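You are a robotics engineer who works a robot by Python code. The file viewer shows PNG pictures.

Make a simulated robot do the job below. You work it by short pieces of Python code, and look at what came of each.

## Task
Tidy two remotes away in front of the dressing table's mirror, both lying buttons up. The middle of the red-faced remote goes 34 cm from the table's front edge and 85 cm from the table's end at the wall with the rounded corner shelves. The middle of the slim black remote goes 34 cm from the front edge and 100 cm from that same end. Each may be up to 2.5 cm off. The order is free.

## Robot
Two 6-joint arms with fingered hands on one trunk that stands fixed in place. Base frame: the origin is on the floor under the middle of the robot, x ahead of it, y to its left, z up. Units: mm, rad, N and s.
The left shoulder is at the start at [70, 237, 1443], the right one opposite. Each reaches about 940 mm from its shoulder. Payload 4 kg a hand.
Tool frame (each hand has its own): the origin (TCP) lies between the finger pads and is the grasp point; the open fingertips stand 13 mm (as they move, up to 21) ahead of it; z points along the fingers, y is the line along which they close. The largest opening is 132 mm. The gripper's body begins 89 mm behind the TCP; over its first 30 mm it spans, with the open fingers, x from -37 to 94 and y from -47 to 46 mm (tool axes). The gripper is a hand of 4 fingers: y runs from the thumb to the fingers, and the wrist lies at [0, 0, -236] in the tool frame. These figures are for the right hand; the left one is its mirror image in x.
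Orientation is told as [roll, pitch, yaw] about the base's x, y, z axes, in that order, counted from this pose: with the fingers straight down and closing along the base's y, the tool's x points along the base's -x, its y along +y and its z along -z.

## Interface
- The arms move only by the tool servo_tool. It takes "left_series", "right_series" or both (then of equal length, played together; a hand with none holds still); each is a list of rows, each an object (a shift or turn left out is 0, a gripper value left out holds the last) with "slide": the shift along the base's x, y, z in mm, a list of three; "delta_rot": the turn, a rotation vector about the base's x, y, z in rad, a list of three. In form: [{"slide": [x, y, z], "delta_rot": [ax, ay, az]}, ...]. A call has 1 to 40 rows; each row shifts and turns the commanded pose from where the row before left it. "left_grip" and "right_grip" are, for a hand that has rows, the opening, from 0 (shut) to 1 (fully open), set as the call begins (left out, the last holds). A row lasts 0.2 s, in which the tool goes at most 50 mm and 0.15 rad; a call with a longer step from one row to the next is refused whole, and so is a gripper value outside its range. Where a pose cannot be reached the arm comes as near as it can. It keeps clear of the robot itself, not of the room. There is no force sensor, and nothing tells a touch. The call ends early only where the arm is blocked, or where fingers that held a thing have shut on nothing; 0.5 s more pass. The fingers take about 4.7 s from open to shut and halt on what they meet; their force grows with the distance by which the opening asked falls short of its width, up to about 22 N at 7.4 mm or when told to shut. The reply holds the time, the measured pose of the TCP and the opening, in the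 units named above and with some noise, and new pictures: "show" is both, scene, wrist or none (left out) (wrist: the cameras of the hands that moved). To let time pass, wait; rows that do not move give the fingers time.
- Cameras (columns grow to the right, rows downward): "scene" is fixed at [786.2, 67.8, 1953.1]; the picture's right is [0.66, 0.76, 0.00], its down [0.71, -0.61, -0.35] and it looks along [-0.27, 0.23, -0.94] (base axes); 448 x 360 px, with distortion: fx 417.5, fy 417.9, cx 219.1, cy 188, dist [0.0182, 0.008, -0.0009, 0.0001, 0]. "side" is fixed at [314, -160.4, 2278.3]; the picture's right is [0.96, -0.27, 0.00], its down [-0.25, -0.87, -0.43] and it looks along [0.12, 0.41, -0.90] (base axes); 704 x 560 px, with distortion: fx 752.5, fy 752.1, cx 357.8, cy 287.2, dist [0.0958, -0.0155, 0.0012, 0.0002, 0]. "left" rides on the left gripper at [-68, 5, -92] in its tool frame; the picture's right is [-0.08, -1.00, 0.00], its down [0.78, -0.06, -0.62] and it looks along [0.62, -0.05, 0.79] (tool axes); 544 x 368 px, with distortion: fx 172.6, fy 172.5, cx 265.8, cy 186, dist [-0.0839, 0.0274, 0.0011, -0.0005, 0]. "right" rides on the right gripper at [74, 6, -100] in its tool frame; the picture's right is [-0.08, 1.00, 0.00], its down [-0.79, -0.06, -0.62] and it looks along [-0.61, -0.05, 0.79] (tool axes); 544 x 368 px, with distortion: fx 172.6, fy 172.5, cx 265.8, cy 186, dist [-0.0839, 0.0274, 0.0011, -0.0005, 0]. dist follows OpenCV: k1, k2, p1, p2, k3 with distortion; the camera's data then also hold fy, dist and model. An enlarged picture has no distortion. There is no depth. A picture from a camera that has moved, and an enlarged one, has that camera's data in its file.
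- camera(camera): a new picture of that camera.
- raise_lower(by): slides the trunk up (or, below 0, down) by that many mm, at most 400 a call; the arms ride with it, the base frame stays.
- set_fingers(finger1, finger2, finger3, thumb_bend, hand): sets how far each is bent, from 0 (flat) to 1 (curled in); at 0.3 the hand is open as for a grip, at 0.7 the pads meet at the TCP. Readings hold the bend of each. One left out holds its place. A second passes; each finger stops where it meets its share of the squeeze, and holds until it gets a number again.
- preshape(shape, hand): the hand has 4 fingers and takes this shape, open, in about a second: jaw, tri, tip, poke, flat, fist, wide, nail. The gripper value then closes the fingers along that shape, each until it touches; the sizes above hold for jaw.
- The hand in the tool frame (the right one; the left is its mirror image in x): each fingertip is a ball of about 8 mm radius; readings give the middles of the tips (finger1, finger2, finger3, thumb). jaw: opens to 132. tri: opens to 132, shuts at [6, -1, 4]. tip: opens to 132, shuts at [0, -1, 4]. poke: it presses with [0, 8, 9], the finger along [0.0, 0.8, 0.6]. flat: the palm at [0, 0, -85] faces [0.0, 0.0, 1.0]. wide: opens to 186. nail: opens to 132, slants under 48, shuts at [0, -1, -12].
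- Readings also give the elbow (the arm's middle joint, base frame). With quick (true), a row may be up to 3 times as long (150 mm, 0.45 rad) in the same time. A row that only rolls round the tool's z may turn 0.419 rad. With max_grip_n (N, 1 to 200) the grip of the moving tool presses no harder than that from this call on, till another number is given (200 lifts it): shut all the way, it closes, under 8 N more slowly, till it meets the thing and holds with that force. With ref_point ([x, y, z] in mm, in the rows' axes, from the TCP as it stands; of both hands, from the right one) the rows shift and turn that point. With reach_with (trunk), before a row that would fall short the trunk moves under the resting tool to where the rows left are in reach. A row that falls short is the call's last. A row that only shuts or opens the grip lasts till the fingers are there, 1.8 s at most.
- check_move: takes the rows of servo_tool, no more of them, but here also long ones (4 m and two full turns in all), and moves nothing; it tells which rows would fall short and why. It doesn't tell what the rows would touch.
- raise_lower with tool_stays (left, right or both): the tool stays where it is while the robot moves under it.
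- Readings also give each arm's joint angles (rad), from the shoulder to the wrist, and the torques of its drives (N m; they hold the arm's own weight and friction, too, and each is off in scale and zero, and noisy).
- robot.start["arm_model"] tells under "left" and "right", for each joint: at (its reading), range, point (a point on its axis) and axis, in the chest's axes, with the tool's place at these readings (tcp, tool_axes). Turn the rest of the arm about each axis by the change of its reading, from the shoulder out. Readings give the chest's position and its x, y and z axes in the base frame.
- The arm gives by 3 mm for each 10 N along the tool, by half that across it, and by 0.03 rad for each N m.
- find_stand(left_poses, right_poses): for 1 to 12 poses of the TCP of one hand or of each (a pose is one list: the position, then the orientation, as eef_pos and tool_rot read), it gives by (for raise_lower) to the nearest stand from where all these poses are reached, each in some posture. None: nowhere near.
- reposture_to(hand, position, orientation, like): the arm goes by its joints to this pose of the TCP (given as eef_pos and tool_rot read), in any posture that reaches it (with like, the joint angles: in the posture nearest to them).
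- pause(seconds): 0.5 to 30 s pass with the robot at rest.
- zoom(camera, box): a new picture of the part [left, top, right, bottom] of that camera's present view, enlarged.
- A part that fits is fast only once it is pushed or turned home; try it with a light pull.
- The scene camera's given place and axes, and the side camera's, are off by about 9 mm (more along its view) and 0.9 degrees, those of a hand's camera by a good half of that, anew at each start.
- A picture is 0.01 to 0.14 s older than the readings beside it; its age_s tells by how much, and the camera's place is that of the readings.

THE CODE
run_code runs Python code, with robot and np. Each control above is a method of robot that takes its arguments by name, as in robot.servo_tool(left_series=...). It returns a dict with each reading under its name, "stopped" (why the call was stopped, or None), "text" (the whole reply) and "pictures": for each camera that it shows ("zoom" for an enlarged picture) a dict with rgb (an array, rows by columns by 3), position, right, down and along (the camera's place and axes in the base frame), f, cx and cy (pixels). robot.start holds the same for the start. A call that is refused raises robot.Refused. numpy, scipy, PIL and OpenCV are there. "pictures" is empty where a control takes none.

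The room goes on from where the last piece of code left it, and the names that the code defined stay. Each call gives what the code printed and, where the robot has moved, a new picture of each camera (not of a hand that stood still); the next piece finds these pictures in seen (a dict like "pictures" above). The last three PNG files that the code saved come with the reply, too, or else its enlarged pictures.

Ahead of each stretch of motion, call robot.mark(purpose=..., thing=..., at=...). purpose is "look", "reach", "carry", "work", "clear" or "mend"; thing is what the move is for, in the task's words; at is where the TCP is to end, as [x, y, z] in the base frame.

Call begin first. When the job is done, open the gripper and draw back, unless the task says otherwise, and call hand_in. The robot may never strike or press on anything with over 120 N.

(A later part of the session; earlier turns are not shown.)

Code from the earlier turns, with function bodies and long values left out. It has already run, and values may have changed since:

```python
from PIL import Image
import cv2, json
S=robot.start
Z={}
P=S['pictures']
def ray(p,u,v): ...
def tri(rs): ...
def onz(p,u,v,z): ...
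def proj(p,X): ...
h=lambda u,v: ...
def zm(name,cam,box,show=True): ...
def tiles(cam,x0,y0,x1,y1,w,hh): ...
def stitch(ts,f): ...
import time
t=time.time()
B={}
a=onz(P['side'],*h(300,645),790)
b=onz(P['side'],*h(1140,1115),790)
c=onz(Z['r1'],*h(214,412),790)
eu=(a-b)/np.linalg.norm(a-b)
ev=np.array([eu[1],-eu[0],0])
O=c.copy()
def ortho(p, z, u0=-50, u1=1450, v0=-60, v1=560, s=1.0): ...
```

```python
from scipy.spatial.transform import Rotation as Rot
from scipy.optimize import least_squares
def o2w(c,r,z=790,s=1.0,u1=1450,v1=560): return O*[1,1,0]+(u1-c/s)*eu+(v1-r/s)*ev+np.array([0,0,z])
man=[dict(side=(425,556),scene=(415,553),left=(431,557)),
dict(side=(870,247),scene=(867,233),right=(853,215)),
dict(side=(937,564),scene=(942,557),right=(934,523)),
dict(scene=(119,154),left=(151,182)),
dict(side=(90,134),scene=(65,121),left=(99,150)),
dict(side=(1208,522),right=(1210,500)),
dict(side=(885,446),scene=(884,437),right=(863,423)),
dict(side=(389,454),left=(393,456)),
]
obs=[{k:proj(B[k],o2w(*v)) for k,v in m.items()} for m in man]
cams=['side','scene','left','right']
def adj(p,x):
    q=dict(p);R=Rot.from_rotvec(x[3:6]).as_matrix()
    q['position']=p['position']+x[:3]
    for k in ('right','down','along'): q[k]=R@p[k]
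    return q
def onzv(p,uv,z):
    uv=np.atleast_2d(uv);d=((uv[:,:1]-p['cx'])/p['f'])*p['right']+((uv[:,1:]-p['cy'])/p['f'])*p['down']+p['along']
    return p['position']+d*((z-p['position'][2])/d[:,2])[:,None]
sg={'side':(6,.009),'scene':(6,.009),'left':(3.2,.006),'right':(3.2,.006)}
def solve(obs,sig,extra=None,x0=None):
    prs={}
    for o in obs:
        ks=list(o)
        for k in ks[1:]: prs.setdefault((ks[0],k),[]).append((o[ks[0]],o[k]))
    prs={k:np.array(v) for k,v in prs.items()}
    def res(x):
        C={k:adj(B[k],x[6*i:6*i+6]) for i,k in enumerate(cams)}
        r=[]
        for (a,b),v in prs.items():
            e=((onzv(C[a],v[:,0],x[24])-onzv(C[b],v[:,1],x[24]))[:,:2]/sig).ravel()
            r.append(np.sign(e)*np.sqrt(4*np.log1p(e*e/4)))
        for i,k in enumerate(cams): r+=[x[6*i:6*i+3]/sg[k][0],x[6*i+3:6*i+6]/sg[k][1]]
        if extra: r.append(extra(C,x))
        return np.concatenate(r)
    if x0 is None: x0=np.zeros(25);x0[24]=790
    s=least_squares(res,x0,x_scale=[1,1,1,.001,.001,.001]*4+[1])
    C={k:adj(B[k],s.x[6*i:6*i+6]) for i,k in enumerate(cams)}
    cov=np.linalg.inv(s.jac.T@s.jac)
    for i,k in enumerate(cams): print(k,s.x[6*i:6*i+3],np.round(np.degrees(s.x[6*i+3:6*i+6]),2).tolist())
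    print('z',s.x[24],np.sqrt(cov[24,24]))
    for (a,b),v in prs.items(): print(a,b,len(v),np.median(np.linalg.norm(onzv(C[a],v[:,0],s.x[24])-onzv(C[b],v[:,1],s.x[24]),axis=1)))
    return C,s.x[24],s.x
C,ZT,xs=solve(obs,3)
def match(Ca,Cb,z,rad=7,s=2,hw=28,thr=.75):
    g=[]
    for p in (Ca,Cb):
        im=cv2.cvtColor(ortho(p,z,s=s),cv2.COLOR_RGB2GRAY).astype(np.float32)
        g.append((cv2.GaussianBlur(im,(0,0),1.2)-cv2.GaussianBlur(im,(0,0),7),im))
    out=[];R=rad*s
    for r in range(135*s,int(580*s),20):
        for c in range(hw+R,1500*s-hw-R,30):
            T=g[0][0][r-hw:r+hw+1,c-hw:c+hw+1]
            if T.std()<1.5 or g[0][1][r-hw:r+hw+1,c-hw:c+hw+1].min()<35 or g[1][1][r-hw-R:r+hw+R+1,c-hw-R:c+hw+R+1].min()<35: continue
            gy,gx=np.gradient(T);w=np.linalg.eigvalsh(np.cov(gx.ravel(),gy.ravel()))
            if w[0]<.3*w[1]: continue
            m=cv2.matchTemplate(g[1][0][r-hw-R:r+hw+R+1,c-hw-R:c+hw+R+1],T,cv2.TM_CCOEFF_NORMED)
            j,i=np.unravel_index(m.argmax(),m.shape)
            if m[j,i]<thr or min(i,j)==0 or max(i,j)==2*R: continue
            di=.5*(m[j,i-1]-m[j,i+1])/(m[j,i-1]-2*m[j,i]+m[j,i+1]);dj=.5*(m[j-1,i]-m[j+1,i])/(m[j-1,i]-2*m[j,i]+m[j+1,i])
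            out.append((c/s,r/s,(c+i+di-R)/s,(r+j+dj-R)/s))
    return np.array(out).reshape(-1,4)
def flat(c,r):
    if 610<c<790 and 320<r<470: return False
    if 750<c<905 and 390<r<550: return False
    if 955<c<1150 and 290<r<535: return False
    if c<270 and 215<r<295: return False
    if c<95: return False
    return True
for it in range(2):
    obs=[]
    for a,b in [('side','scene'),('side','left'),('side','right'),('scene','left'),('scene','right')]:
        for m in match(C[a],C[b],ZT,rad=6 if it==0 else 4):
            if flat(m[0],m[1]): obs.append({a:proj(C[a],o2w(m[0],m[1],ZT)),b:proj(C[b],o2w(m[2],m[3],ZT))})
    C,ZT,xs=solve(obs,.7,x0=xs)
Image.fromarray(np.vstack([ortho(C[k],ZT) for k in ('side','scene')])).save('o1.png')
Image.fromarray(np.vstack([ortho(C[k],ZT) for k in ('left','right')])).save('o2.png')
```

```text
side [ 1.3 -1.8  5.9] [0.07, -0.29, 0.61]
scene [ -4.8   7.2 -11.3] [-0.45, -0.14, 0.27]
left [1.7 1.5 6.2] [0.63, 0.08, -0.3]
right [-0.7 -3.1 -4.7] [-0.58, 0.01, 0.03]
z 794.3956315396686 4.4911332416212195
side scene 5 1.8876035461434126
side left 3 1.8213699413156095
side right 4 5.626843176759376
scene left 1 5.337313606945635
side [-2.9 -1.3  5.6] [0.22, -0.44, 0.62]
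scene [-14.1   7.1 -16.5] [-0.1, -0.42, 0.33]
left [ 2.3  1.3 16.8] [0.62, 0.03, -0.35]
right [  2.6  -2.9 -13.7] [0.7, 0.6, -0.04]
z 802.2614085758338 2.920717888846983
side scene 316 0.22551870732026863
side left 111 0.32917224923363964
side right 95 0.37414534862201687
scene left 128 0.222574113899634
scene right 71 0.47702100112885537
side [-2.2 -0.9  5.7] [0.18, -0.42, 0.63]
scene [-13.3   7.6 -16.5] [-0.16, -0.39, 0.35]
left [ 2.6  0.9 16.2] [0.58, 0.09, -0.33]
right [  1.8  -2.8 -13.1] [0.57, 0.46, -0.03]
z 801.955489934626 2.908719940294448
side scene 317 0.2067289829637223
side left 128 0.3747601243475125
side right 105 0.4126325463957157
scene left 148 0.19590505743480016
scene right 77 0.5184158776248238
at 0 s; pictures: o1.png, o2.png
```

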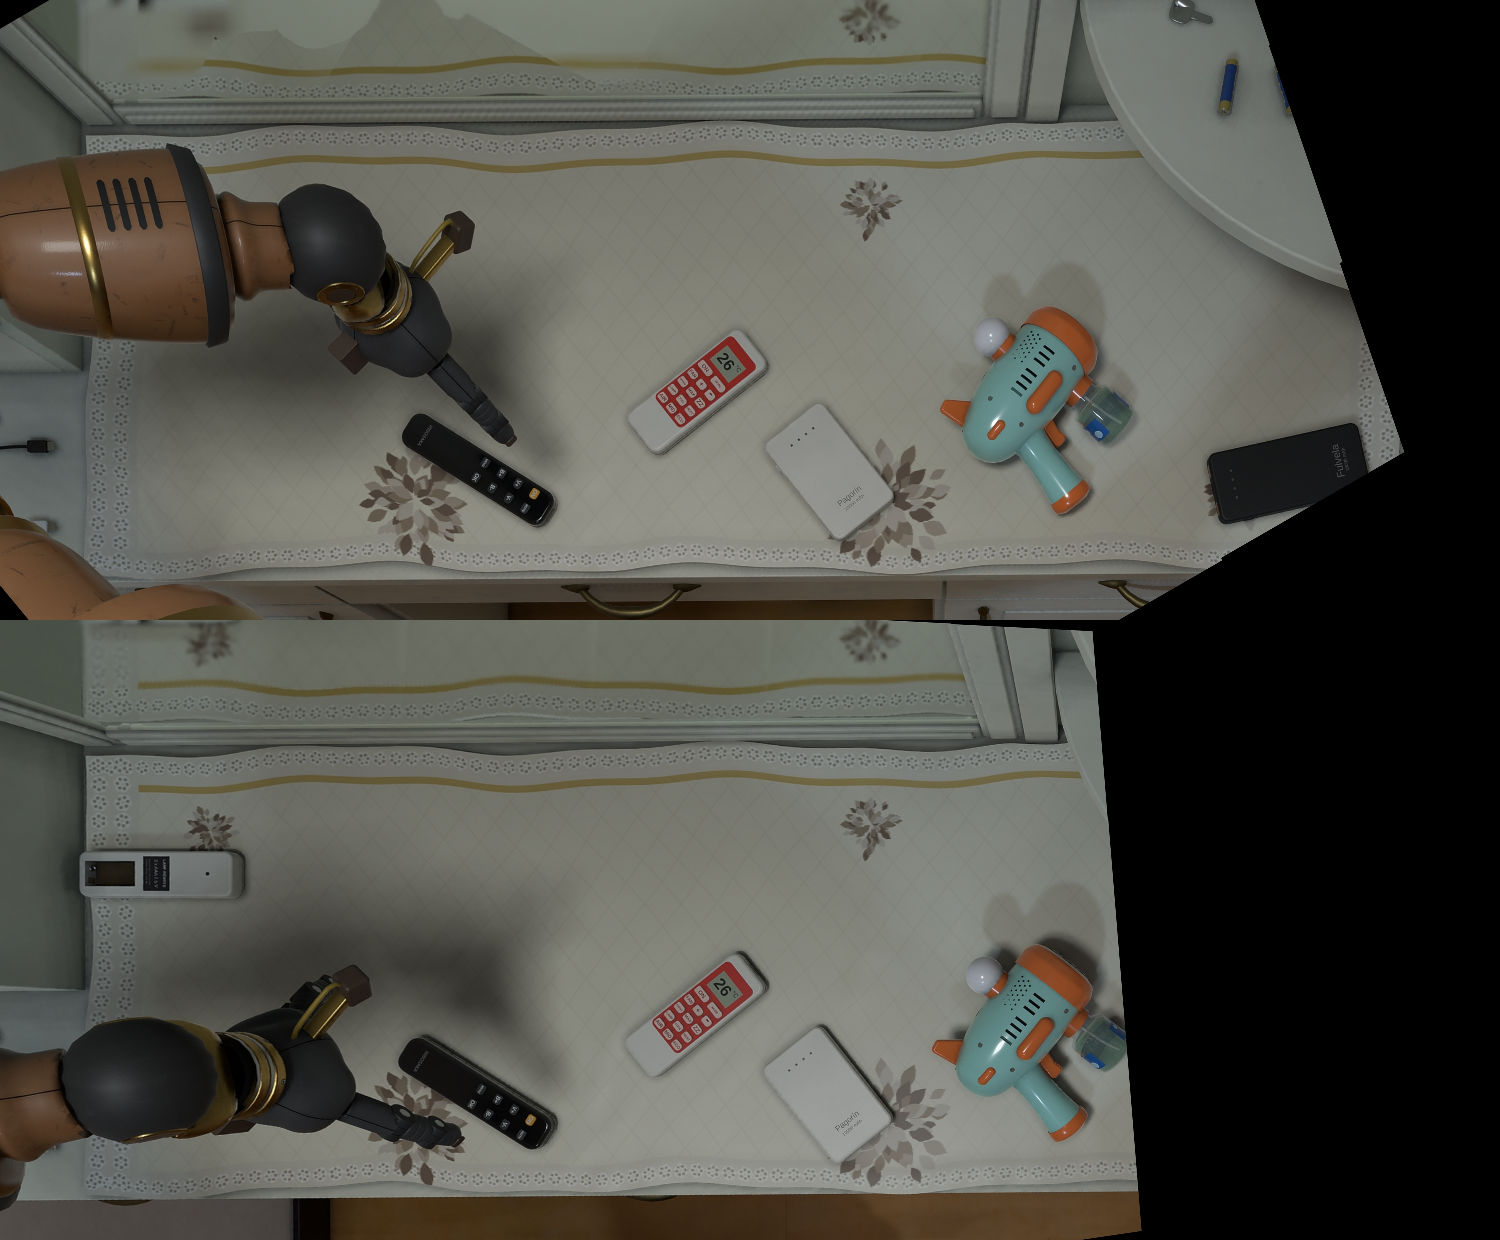

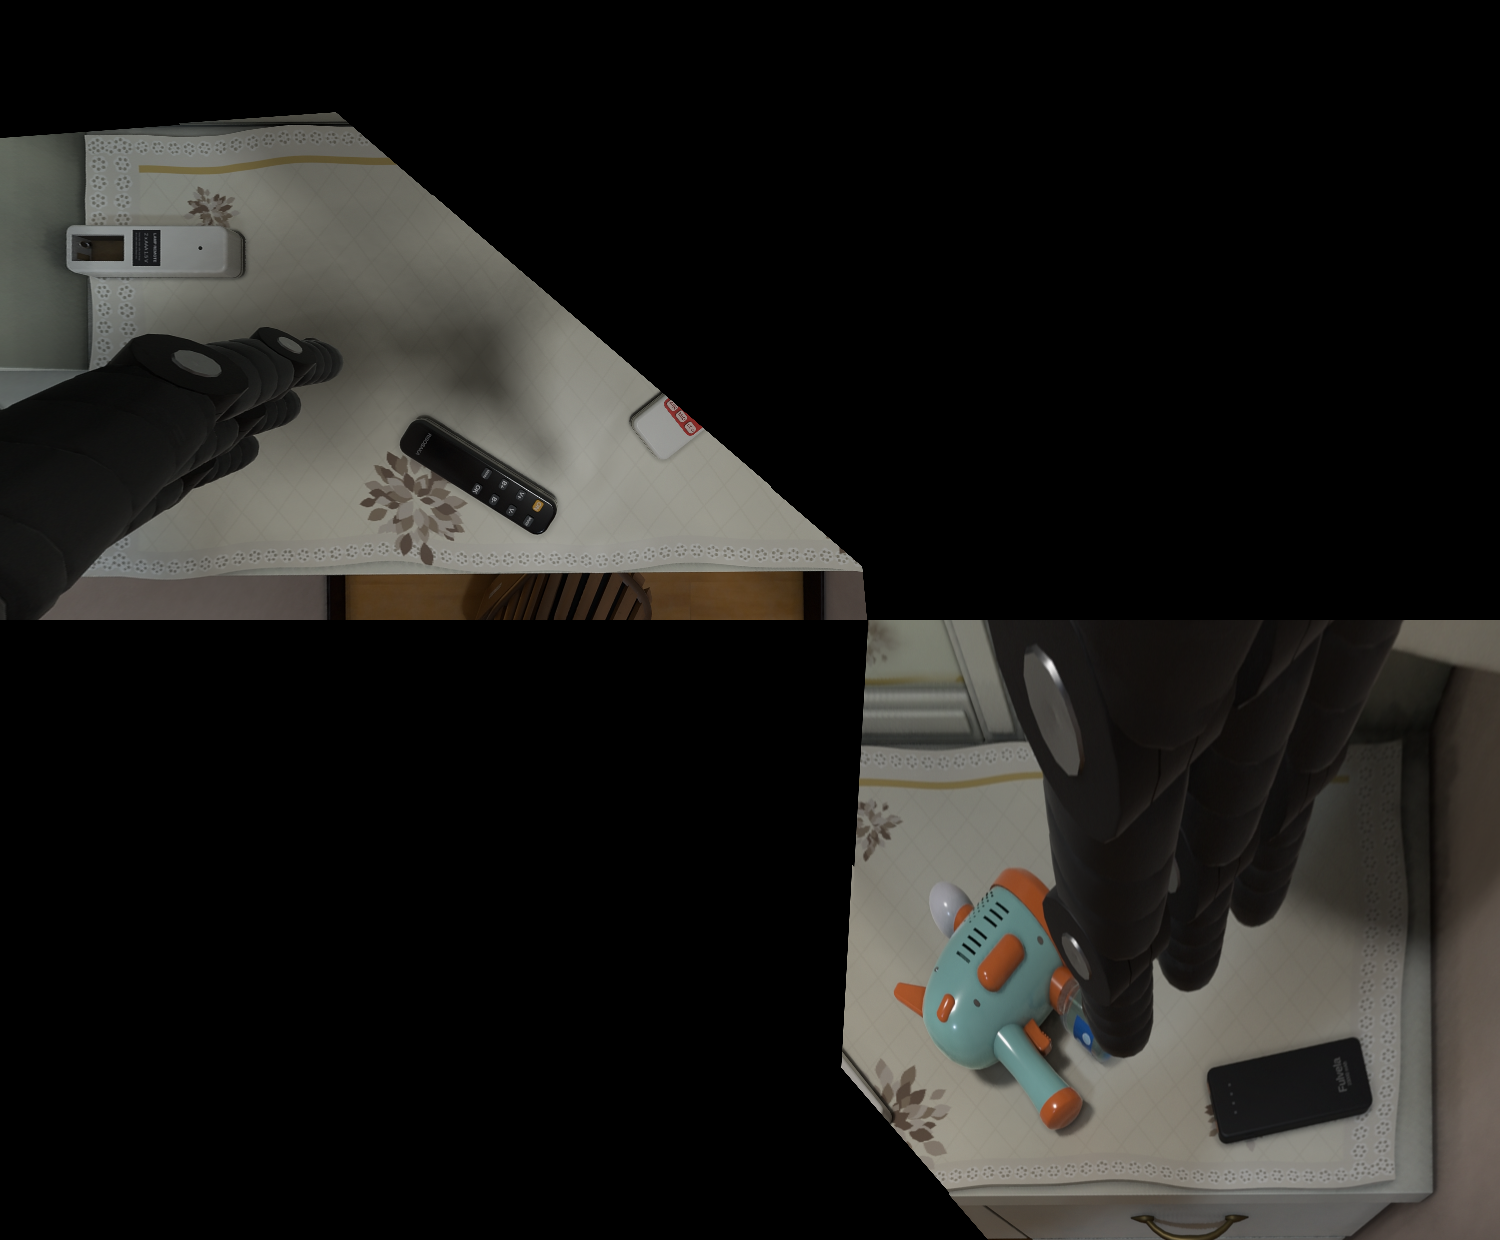

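```python
R0=np.diag([-1.,1,-1])
def Rtool(rpy): return Rot.from_euler('xyz',rpy).as_matrix()@R0
def tipsw(r,hand): return np.array(r[hand+'_eef_pos'])+np.array(r[hand+'_fingertips'])@Rtool(r[hand+'_tool_rot']).T
def sphere_outline(p,X,rad=8):
    d=X-p['position'];L=np.linalg.norm(d);d/=L
    a=np.cross(d,[0.3,0.5,1]);a/=np.linalg.norm(a);b=np.cross(d,a)
    t=np.linspace(0,2*np.pi,40)[:,None]
    return proj(p,X+rad*L/np.sqrt(L*L-rad*rad)*(np.cos(t)*a+np.sin(t)*b))
def crop(p,X,hw,out=400,pts=None,gam=.55):
    c=proj(p,X);s=out/(2*hw)
    M=np.array([[s,0,out/2-s*c[0]],[0,s,out/2-s*c[1]]])
    im=cv2.warpAffine(p['rgb'],M,(out,out),flags=cv2.INTER_CUBIC)
    im=(255*(im/255.)**gam).astype(np.uint8)
    for Y in pts if pts is not None else []:
        for q in sphere_outline(p,Y): cv2.circle(im,tuple(np.round(q*s+M[:,2]).astype(int).tolist()),1,(0,255,0),-1)
    return im
nom={'left':np.array([[-23,74,5],[0,74,5],[23,74,5],[0,-76,4.]]),'right':np.array([[23,74,5],[0,74,5],[-23,74,5],[0,-76,4.]])}
TW={k:np.array(S[k+'_eef_pos'])+nom[k]@Rtool(S[k+'_tool_rot']).T for k in nom}
rows=[]
for k in ('left','right'):
    rows.append(np.hstack([crop(C[k],TW[k][1],220,600,TW[k]),crop(C[k],TW[k][3],220,600,TW[k])]))
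Image.fromarray(np.vstack(rows)).save('a.png')
Image.fromarray(np.hstack([crop(C['side'],TW['left'][3],100,500,TW['left']),crop(C['scene'],TW['left'][3],100,500,TW['left']),crop(C['scene'],TW['left'][1],100,500,TW['left'])])).save('b.png')
```

```text
at 0 s; pictures: a.png, b.png
```

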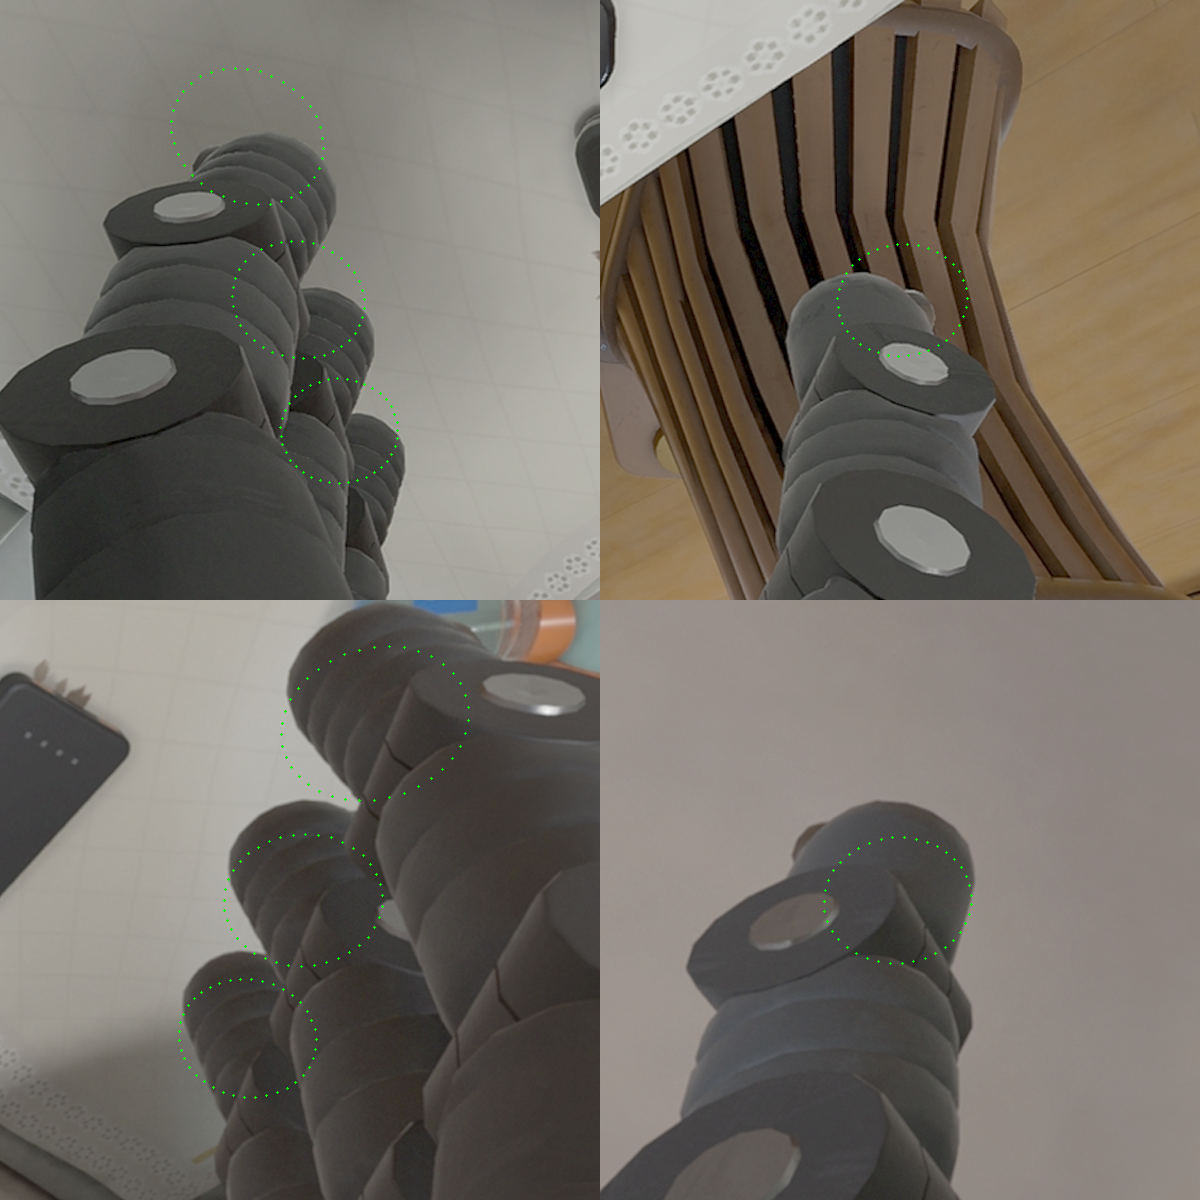

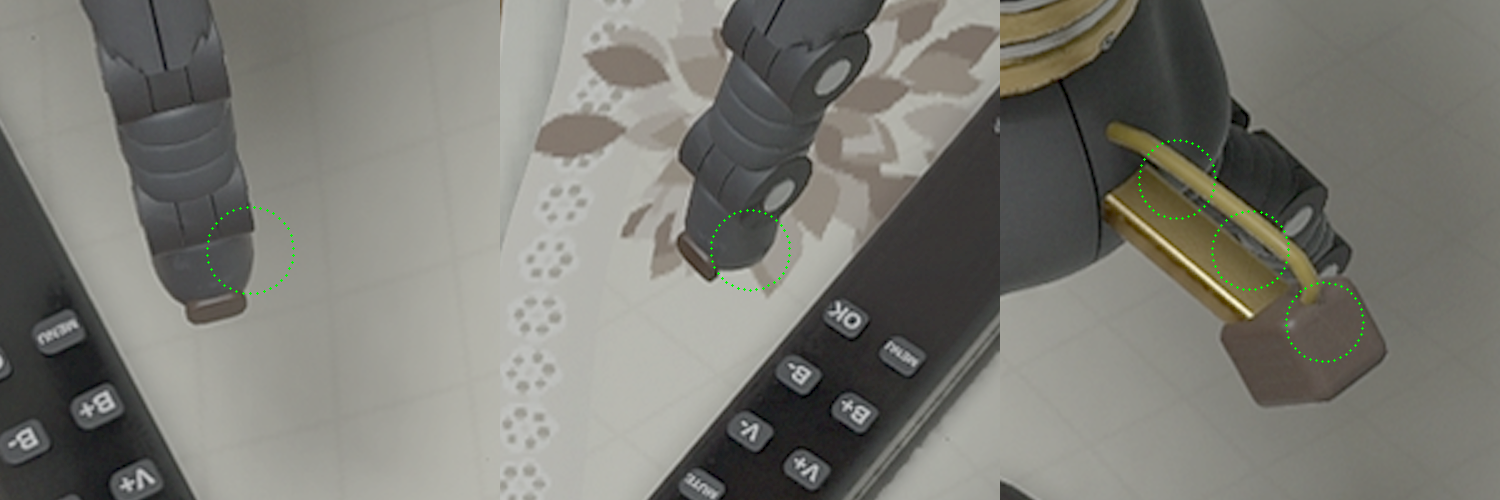

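```python
def uncrop(p,X,hw,out,q): return proj(p,X)+(np.array(q,float)-out/2)*(2*hw/out)
tipobs=[]
for k,L in dict(left=[(265,197),(313,344),(350,463),(258,333)],right=[(387,86),(312,269),(253,413),(286,277)]).items():
    for i,q in enumerate(L): tipobs.append((k,TW[k][i],uncrop(C[k],TW[k][1 if i<3 else 3],220,600,q)))
tipobs.append(('side',TW['left'][3],uncrop(C['side'],TW['left'][3],100,500,(205,262))))
tipobs.append(('scene',TW['left'][3],uncrop(C['scene'],TW['left'][3],100,500,(231,226))))
sg={'side':(100,.009),'scene':(100,.009),'left':(100,.007),'right':(100,.007)}
def extra(C,x):
    r=[]
    for k,X,uv in tipobs:
        p=C[k];r.append((proj(p,X)-uv)/p['f']*((X-p['position'])@p['along'])/.8)
    for i,k in enumerate(cams):
        p=B[k];s=6 if i<2 else 3.5
        r.append(np.array([p['right'],p['down'],p['along']])@x[6*i:6*i+3]/[s,s,20])
    return np.concatenate(r)
C,ZT,xs=solve(obs,.8,extra,xs)
print(extra(C,xs))
Image.fromarray(np.vstack([ortho(C[k],ZT) for k in ('side','scene')])).save('o1.png')
Image.fromarray(np.vstack([ortho(C[k],ZT) for k in ('left','right')])).save('o2.png')
```

```text
side [ 3.8 -0.3  1.8] [0.22, -0.41, 0.36]
scene [ -8.8   5.2 -18.7] [-0.13, -0.4, 0.07]
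left [10.8 -1.  18. ] [0.59, 0.07, -0.61]
right [  5.8  -2.6 -12.6] [0.63, 0.46, -0.31]
z 805.0908808007996 0.664209428207325
side scene 317 0.20388333077130646
side left 128 0.3629518845625417
side right 105 0.34370154144369225
scene left 148 0.18785218666802367
scene right 77 0.5251594255524352
[-0.2 -0.2 -0.4  0.  -0.2  0.4  0.8  0.5 -0.8 -0.3 -0.4 -0.2  0.  -0.4
  0.5 -0.2  0.2 -0.6 -0.4 -0.3  0.6 -0.2 -0.1 -0.3 -0.5  1.1  0.5  0.8
 -1.  -0.6 -0.9  0.7]
at 0 s; pictures: o1.png, o2.png
```

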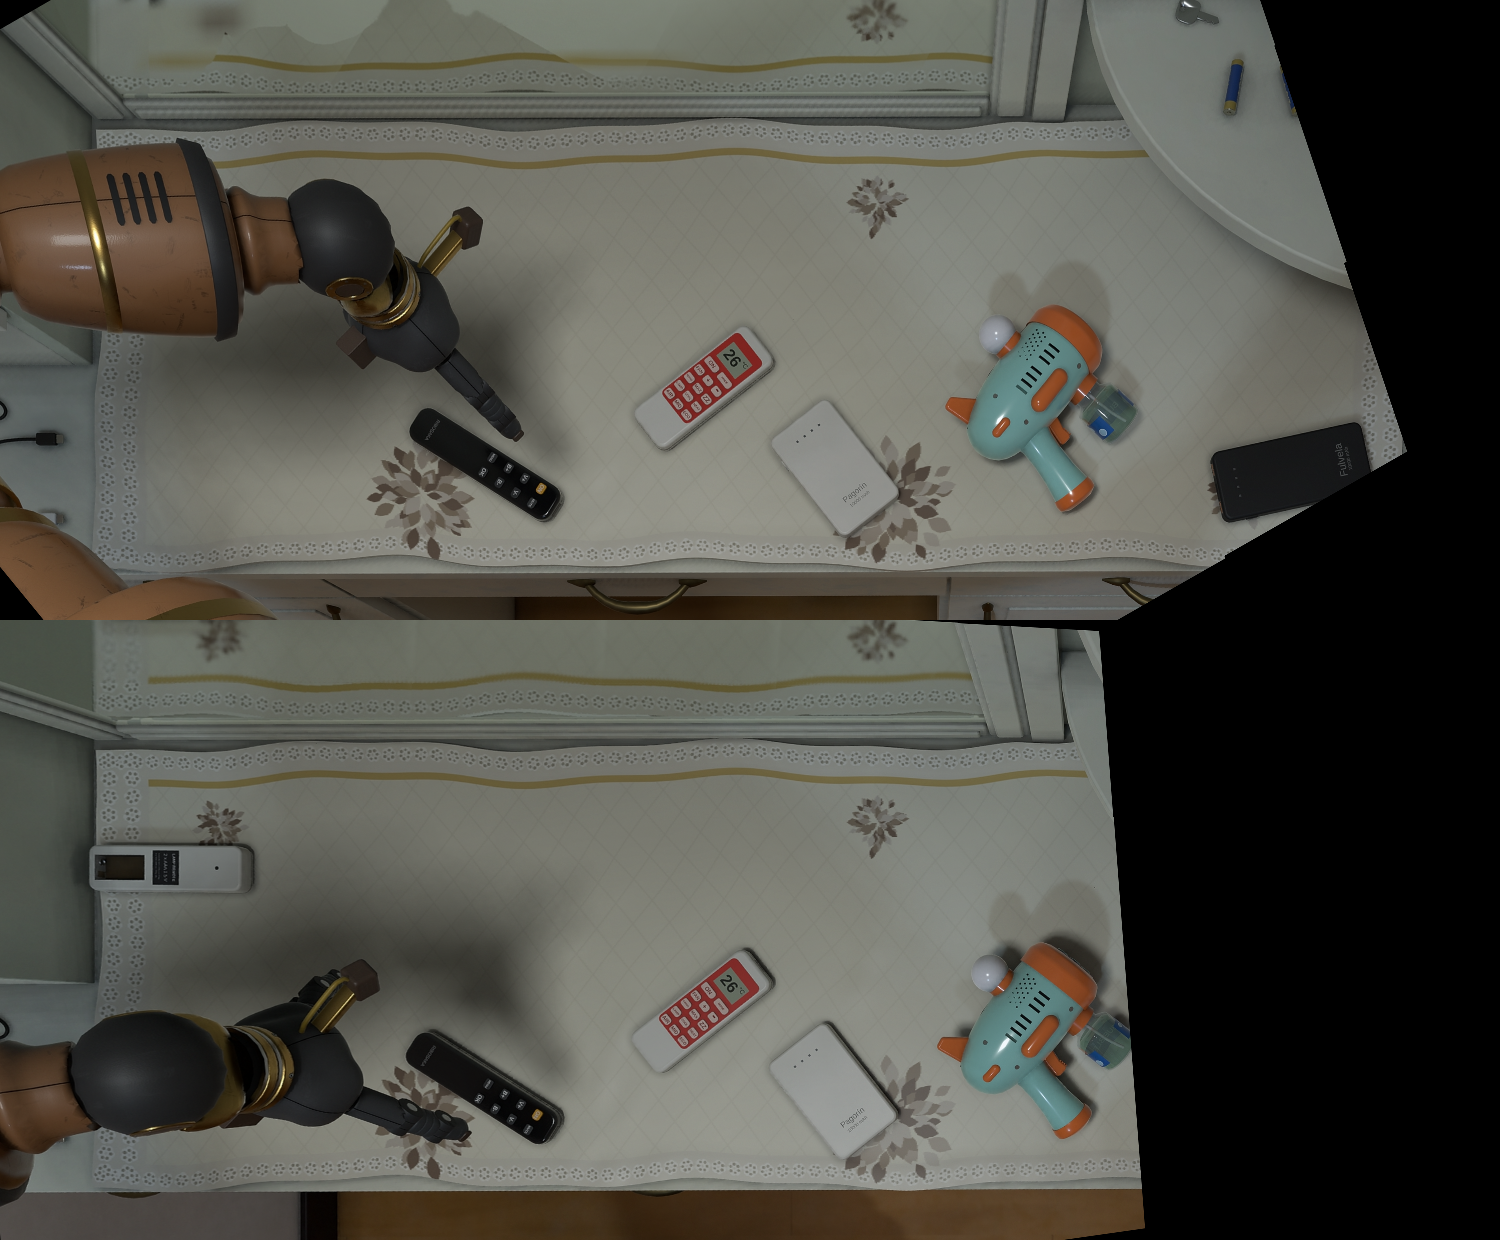

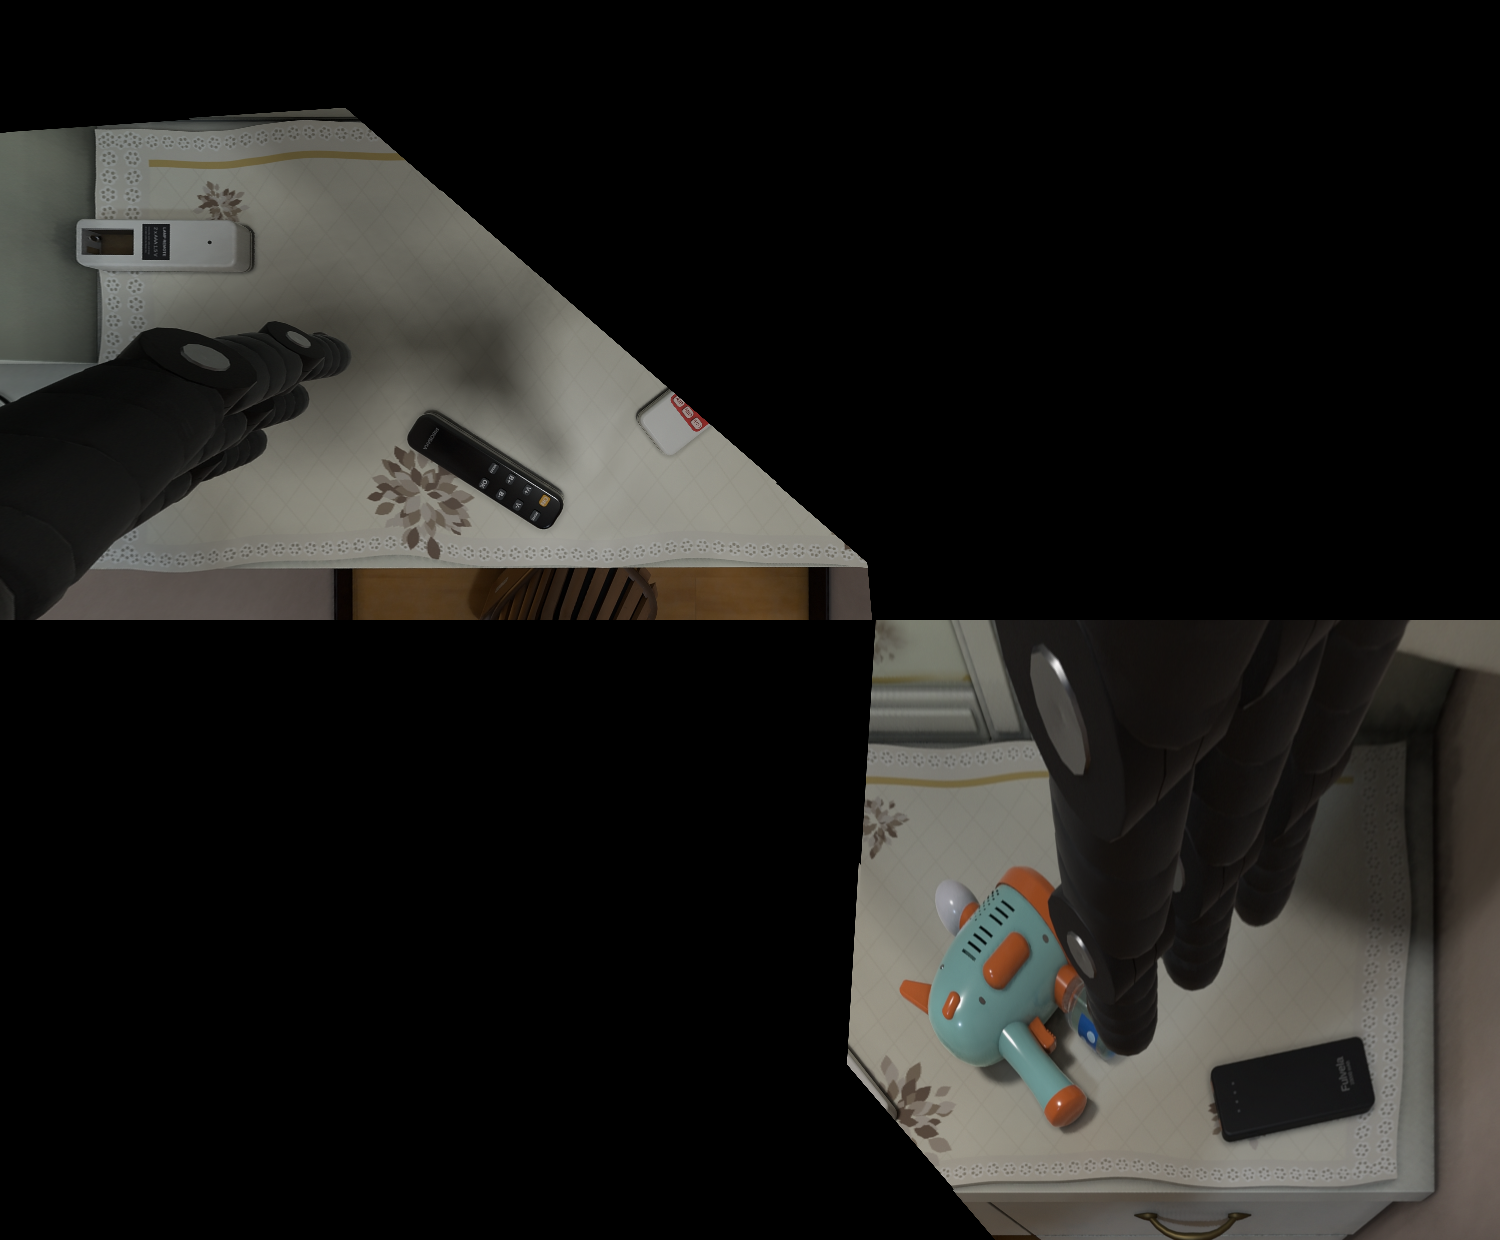

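```python
def patch(p,Xc,ax,z,L=110,W=55,s=5):
    ay=np.array([ax[1],-ax[0],0])
    a,b=np.meshgrid(np.arange(-L*s,L*s)/s,np.arange(-W*s,W*s)/s)
    X=np.array([Xc[0],Xc[1],z])+a[...,None]*ax+b[...,None]*ay
    m=proj(p,X).astype(np.float32)
    return cv2.remap(p['rgb'],m[...,0],m[...,1],cv2.INTER_LINEAR)
def grid(im,s=5,gam=.6):
    im=(255*(im/255.)**gam).astype(np.uint8);H,W=im.shape[:2]
    for x in range(W//2%(10*s),W,10*s):
        for y in range(H//2%(10*s),H,10*s): cv2.circle(im,(x,y),2 if (x==W//2 or y==H//2) else 1,(0,255,0),-1)
    return im
un=lambda v:v/np.linalg.norm(v)
Kc=o2w(486,465,ZT);Ka=un(o2w(553,508)-o2w(418,420))
Rc=o2w(704,389,ZT);Ra=un(o2w(761,345)-o2w(648,431))
def hp(im):
    g=cv2.cvtColor(im,cv2.COLOR_RGB2GRAY).astype(np.float32);g=cv2.GaussianBlur(g,(0,0),2)-cv2.GaussianBlur(g,(0,0),12);return (g-g.mean())/g.std()
for nm,c,a,prs,L,W in [('blk btn',Kc+Ka*35,Ka,[('side','left'),('side','scene'),('scene','left')],38,14),('blk logo',Kc-Ka*62,Ka,[('side','left'),('side','scene')],8,13),('red',Rc+Ra*15,Ra,[('side','scene')],50,18)]:
    for k1,k2 in prs:
        zs=np.arange(806,835,.5);sc=[(hp(patch(C[k1],c,a,z,L,W))*hp(patch(C[k2],c,a,z,L,W))).mean() for z in zs]
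        print(nm,k1,k2,zs[np.argmax(sc)],max(sc))
Image.fromarray(np.vstack([grid(patch(C[k],Kc,Ka,818,W=40)) for k in ('side','scene','left')])).save('a.png')
Image.fromarray(np.vstack([grid(patch(C[k],Rc,Ra,820,W=40)) for k in ('side','scene','left')])).save('b.png')
print(Kc,np.degrees(np.arctan2(Ka[1],Ka[0])),Rc,np.degrees(np.arctan2(Ra[1],Ra[0])))
```

```text
blk btn side left 824.0 0.9551007
blk btn side scene 823.5 0.9757964
blk btn scene left 823.5 0.9556357
blk logo side left 822.0 0.9773094
blk logo side scene 822.0 0.9672088
red side scene 823.0 0.9602984
[319.7 466.8 805.1] -78.33999980233047 [527.2 365.5 805.1] -7.968223659595321
at 0 s; pictures: a.png, b.png
```

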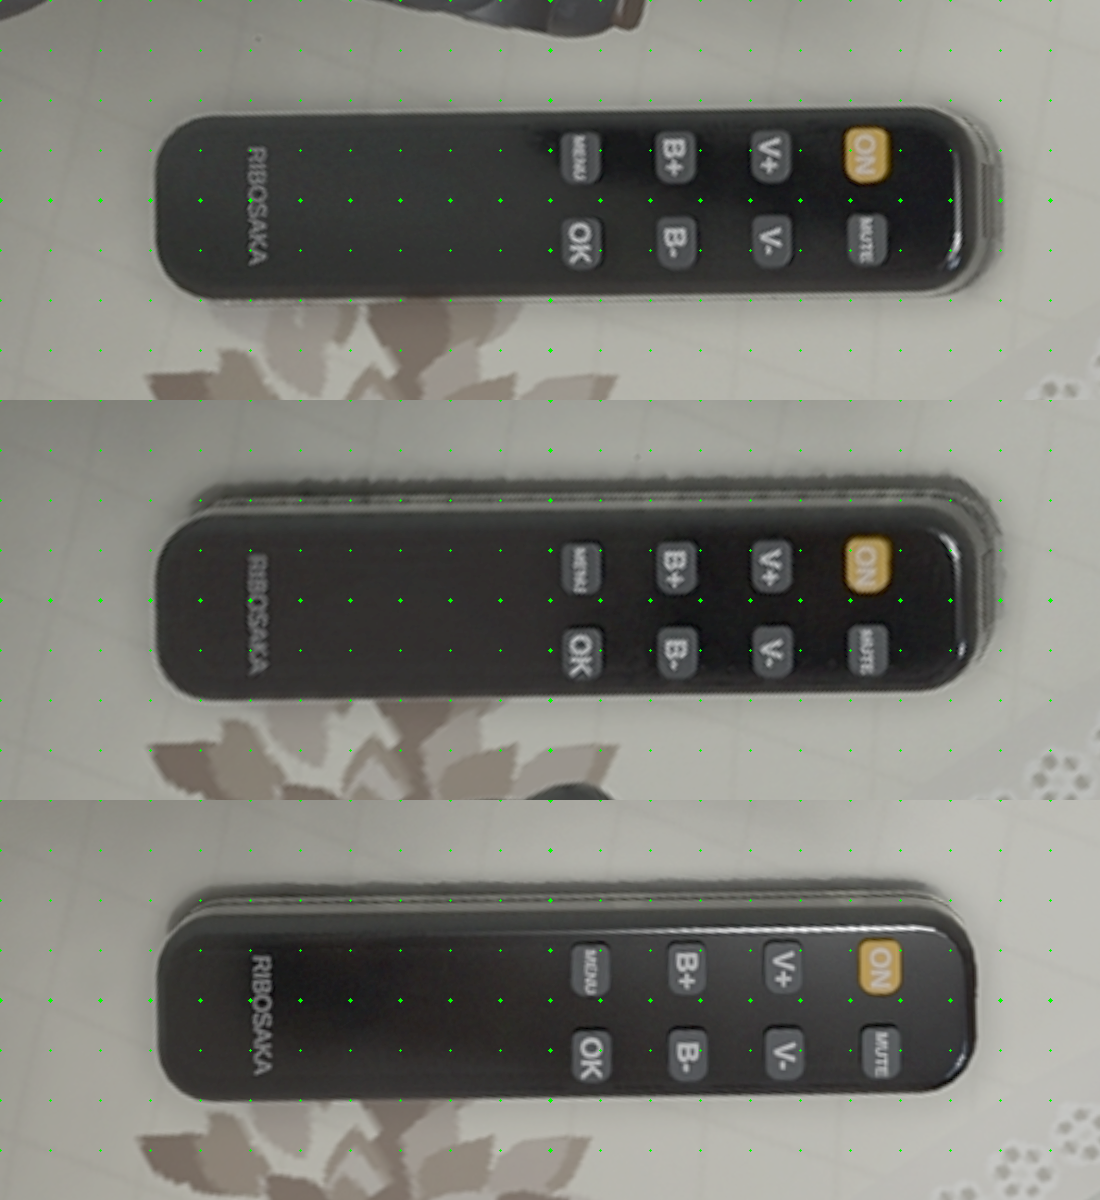

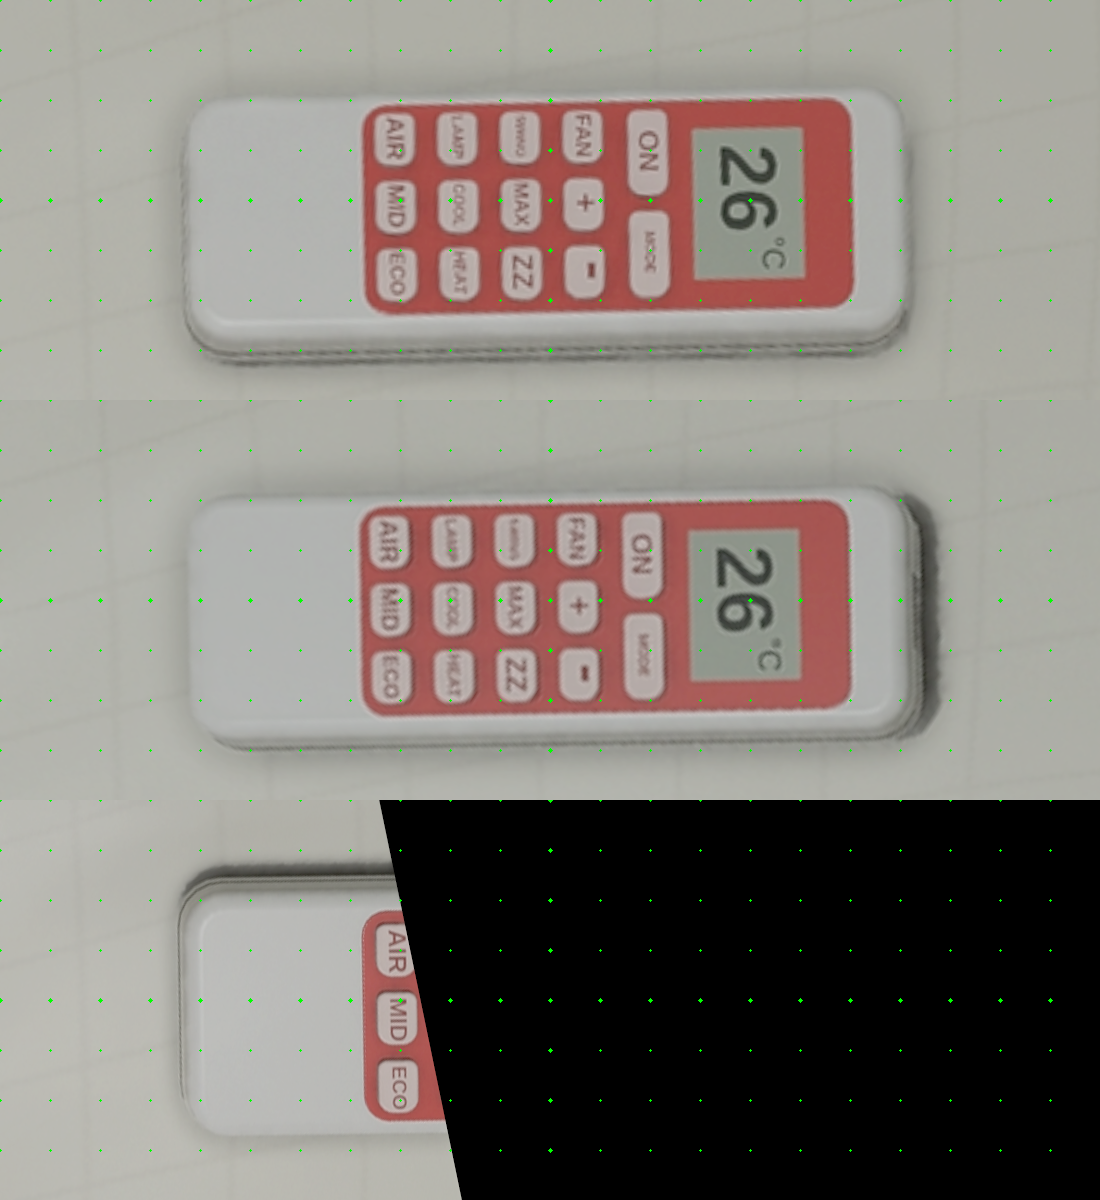

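```python
# table edges, checked at a larger scale
def edge_pts(p,z,cols):
    im=cv2.cvtColor(ortho(p,z,s=2),cv2.COLOR_RGB2GRAY).astype(float);out=[]
    for c in cols:
        g=np.gradient(im[1134:1154,2*c-10:2*c+10].mean(1));out.append((1134+np.argmin(g))/2)
    return out
for z in (805,802):
    print(z,'side',edge_pts(C['side'],z,[400,700,1100]),'scene',edge_pts(C['scene'],z,[400,700,1100]),'left',edge_pts(C['left'],z,[400,700]),'right',edge_pts(C['right'],z,[1100,1400]))
im=cv2.cvtColor(ortho(C['right'],803,s=2),cv2.COLOR_RGB2GRAY).astype(float)
print([ (2850+np.argmin(np.gradient(im[2*r-10:2*r+10,2850:2900].mean(0))))/2 for r in (350,450,550)])
rt=lambda a:np.array([a[1],-a[0],0])
K0=Kc+3*Ka+.4*rt(Ka);Kyaw=np.radians(-77.5)
Rd0=Rc+2*rt(Ra);Ryaw=np.radians(-7.1)
TK=o2w(1436-1000,571-340,ZT);TR=o2w(1436-850,571-340,ZT)
print(K0,Rd0,TK,TR)
M=S['arm_model']['left']
def fk(q):
    R=np.eye(3);t=np.zeros(3);pts=[]
    for i in range(7):
        p=np.array(M['point'][i]);a=np.array(M['axis'][i]);pts.append(R@p+t)
        if np.linalg.norm(a)>0:
            Ri=Rot.from_rotvec(un(a)*(q[i]-M['at'][i])).as_matrix();t=t+R@(p-Ri@p);R=R@Ri
    return R@np.array(M['tcp'])+t,R@np.array(M['tool_axes']).T,np.array(pts)
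def ik(X,yaw,q0,cz):
    def r(q):
        p,R,_=fk(q);return np.r_[p+[0,0,cz]-X,300*Rot.from_matrix(R@Rtool([0,0,yaw]).T).as_rotvec(),q[2]]
    s=least_squares(r,q0);return s.x,np.linalg.norm(s.fun)
def uv(X): return np.array([(X-O)@eu-14,(X-O)@ev+11,X[2]])
at=lambda X,z:np.array([X[0],X[1],z])
for dz in (-50,-90):
    q=np.array(M['at']);prev=(np.array(S['left_eef_pos'])+[0,0,dz],0)
    for X,y in [(at(K0,820),Kyaw),(at(TK,820),Ryaw),(at(Rd0,820),Ryaw),(at(TR,820),Ryaw),(at(TR-ev*100,960),Ryaw)]:
        for s in np.linspace(0,1,8): q,e=ik(prev[0]*(1-s)+X*s,prev[1]*(1-s)+y*s,q,1443.5+dz)
        prev=(X,y);print(dz,np.round(q,2).tolist(),round(e,1),'elbow uv',uv(fk(q)[2][3]+[0,0,1443.5+dz]))
print(robot.find_stand(left_poses=[at(X,820).tolist()+[0,0,float(y)] for X,y in [(K0,Kyaw),(TK,Ryaw),(Rd0,Ryaw),(TR,Ryaw)]])['text'])
```

```text
805 side [np.float64(573.0), np.float64(572.0), np.float64(571.0)] scene [np.float64(571.0), np.float64(570.0), np.float64(568.5)] left [np.float64(567.5), np.float64(567.0)] right [np.float64(572.0), np.float64(571.5)]
802 side [np.float64(572.5), np.float64(571.5), np.float64(570.0)] scene [np.float64(571.0), np.float64(570.0), np.float64(569.0)] left [np.float64(569.5), np.float64(568.5)] right [np.float64(571.0), np.float64(570.5)]
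[np.float64(1434.0), np.float64(1434.5), np.float64(1435.0)]
[319.9 463.8 805.1] [526.9 363.5 805.1] [450.7 667.  805.1] [556.3 560.5 805.1]
-50 [-0.44, 0.85, -0.0, 1.83, 0.78, -1.31, 0.42] 0.0 elbow uv [1204.4  -95.2 1166.2]
-50 [0.31, 0.78, 0.0, 0.82, 0.76, -1.33, 0.93] 0.0 elbow uv [1065.4   19.7 1160. ]
-50 [0.25, 0.28, 0.0, 1.37, 0.27, -1.62, 1.39] 0.0 elbow uv [ 951.7  -81.7 1067.9]
-50 [0.55, 0.54, 0.0, 0.74, 0.46, -1.38, 1.05] 0.0 elbow uv [ 961.4   28.8 1147.8]
-50 [0.18, 0.76, -0.0, 1.63, 0.77, -1.79, 1.49] 0.0 elbow uv [1083.4   -5.7 1143.1]
-90 [-0.5, 1.01, 0.0, 1.93, 0.89, -1.28, 0.53] 0.0 elbow uv [1223.1  -64.5 1172.3]
-90 [0.25, 0.85, 0.0, 0.98, 0.83, -1.41, 1.01] 0.0 elbow uv [1091.    17.8 1131. ]
-90 [0.25, 0.31, -0.0, 1.48, 0.3, -1.73, 1.42] 0.0 elbow uv [ 957.7  -75.5 1030.7]
-90 [0.5, 0.58, -0.0, 0.91, 0.5, -1.5, 1.1] 0.0 elbow uv [ 980.5   26.8 1106.4]
-90 [0.21, 0.81, 0.0, 1.69, 0.83, -1.86, 1.54] 0.0 elbow uv [1090.     7.4 1119.2]
by: -100.0
at 0 s; pictures: scene, side
```

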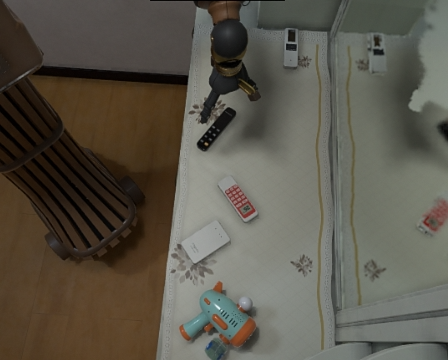

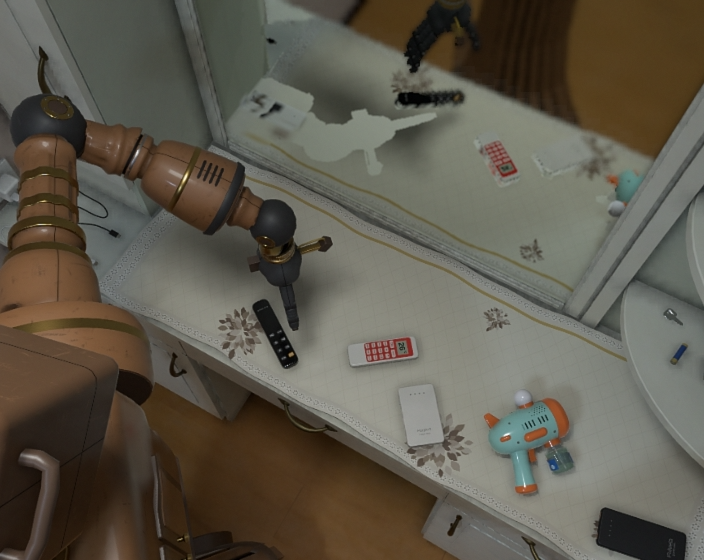

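```python
TK=o2w(1434.5-1000,571.3-340,ZT);TR=o2w(1434.5-850,571-340,ZT)
np.set_printoptions(precision=3,suppress=True)
def rep(r):
    global last;last=r
    print('stopped',r['stopped'],'t',r['clock'],'pos',r['left_eef_pos'],'rot',r['left_tool_rot'],'open',r['left_opening'],'\n tips',r['left_fingertips'],'bend',r['left_bend'],'\n tq',r['left_joint torques'],'chest',r['chest position'])
def bez(pts,n):
    pts=np.array(pts,float);t=np.linspace(0,1,400)[:,None,None];Q=np.broadcast_to(pts,(400,)+pts.shape)
    while Q.shape[1]>1: Q=Q[:,:-1]*(1-t)+Q[:,1:]*t
    Q=Q[:,0];d=np.diff(Q,axis=0);L=np.r_[0,np.cumsum(np.sqrt((d[:,:3]**2).sum(1)+(200*d[:,3])**2))]
    s=np.linspace(0,1,n+1);s=.25*s+.75*(3*s*s-2*s**3)
    return np.stack([np.interp(s*L[-1],L,Q[:,i]) for i in range(4)],1)
def rows_of(Q):
    d=np.diff(Q,axis=0);assert np.linalg.norm(d[:,:3],axis=1).max()<49.5 and abs(d[:,3]).max()<.149,(np.linalg.norm(d[:,:3],axis=1).max(),abs(d[:,3]).max())
    return [{'slide':x[:3].tolist(),'delta_rot':[0,0,float(x[3])]} for x in d]
def go(Q,**kw):
    global cur
    r=robot.servo_tool(left_series=rows_of(Q),**kw);cur=Q[-1].copy();rep(r);return r
W4=lambda X,z,y:np.array([X[0],X[1],z,y])
robot.mark(purpose='reach',thing='slim black remote',at=at(K0,827).tolist())
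r=robot.raise_lower(by=-70);rep(r)
cur=np.r_[r['left_eef_pos'],0.]
Q=bez([cur,W4(K0,915,Kyaw*.55),W4(K0,862,Kyaw)],13)
print(robot.check_move(left_series=rows_of(Q))['text'])
r=go(Q,left_grip=.47)
```

```text
stopped None t 1.4 pos [358.4, 466.7, 939.0] rot [0.0, 0.001, 0.001] open 131.5 
 tips [[-22.9, 73.8, 5.1], [0.6, 73.7, 5.3], [22.2, 73.8, 5.4], [0.4, -76.6, 3.9]] bend [0.3, 0.3, 0.3, 0.3] 
 tq [5.73, 13.65, -1.99, 2.1, -0.06, 0.05, 0.13] chest [0.2, -0.6, 1374.2]
left hand would fall short: row 3 (row 3: the arm can't take that pose from this posture; short by 7.0 mm and 0.105 rad; another posture of the arm reaches the last pose; with reach_with the robot looks for a place from which the rows are in reach)
left fingertips at the last pose, as now bent (base frame): [[396.0, 456.0, 857.0], [392.0, 479.0, 857.0], [387.0, 501.0, 857.0], [245.0, 446.0, 858.0]]
stopped None t 2.5 pos [353.7, 465.8, 934.2] rot [0.0, 0.006, -0.119] open 81.2 
 tips [[-23.5, 43.7, 4.9], [-0.1, 43.7, 5.3], [23.4, 42.7, 5.4], [-0.1, -53.9, 3.6]] bend [0.49, 0.49, 0.49, 0.42] 
 tq [6.2, 12.63, -1.49, 2.28, 0.07, -0.07, 0.12] chest [-0.5, 0.6, 1372.5]
at 3 s; pictures: scene, right, left, side
```

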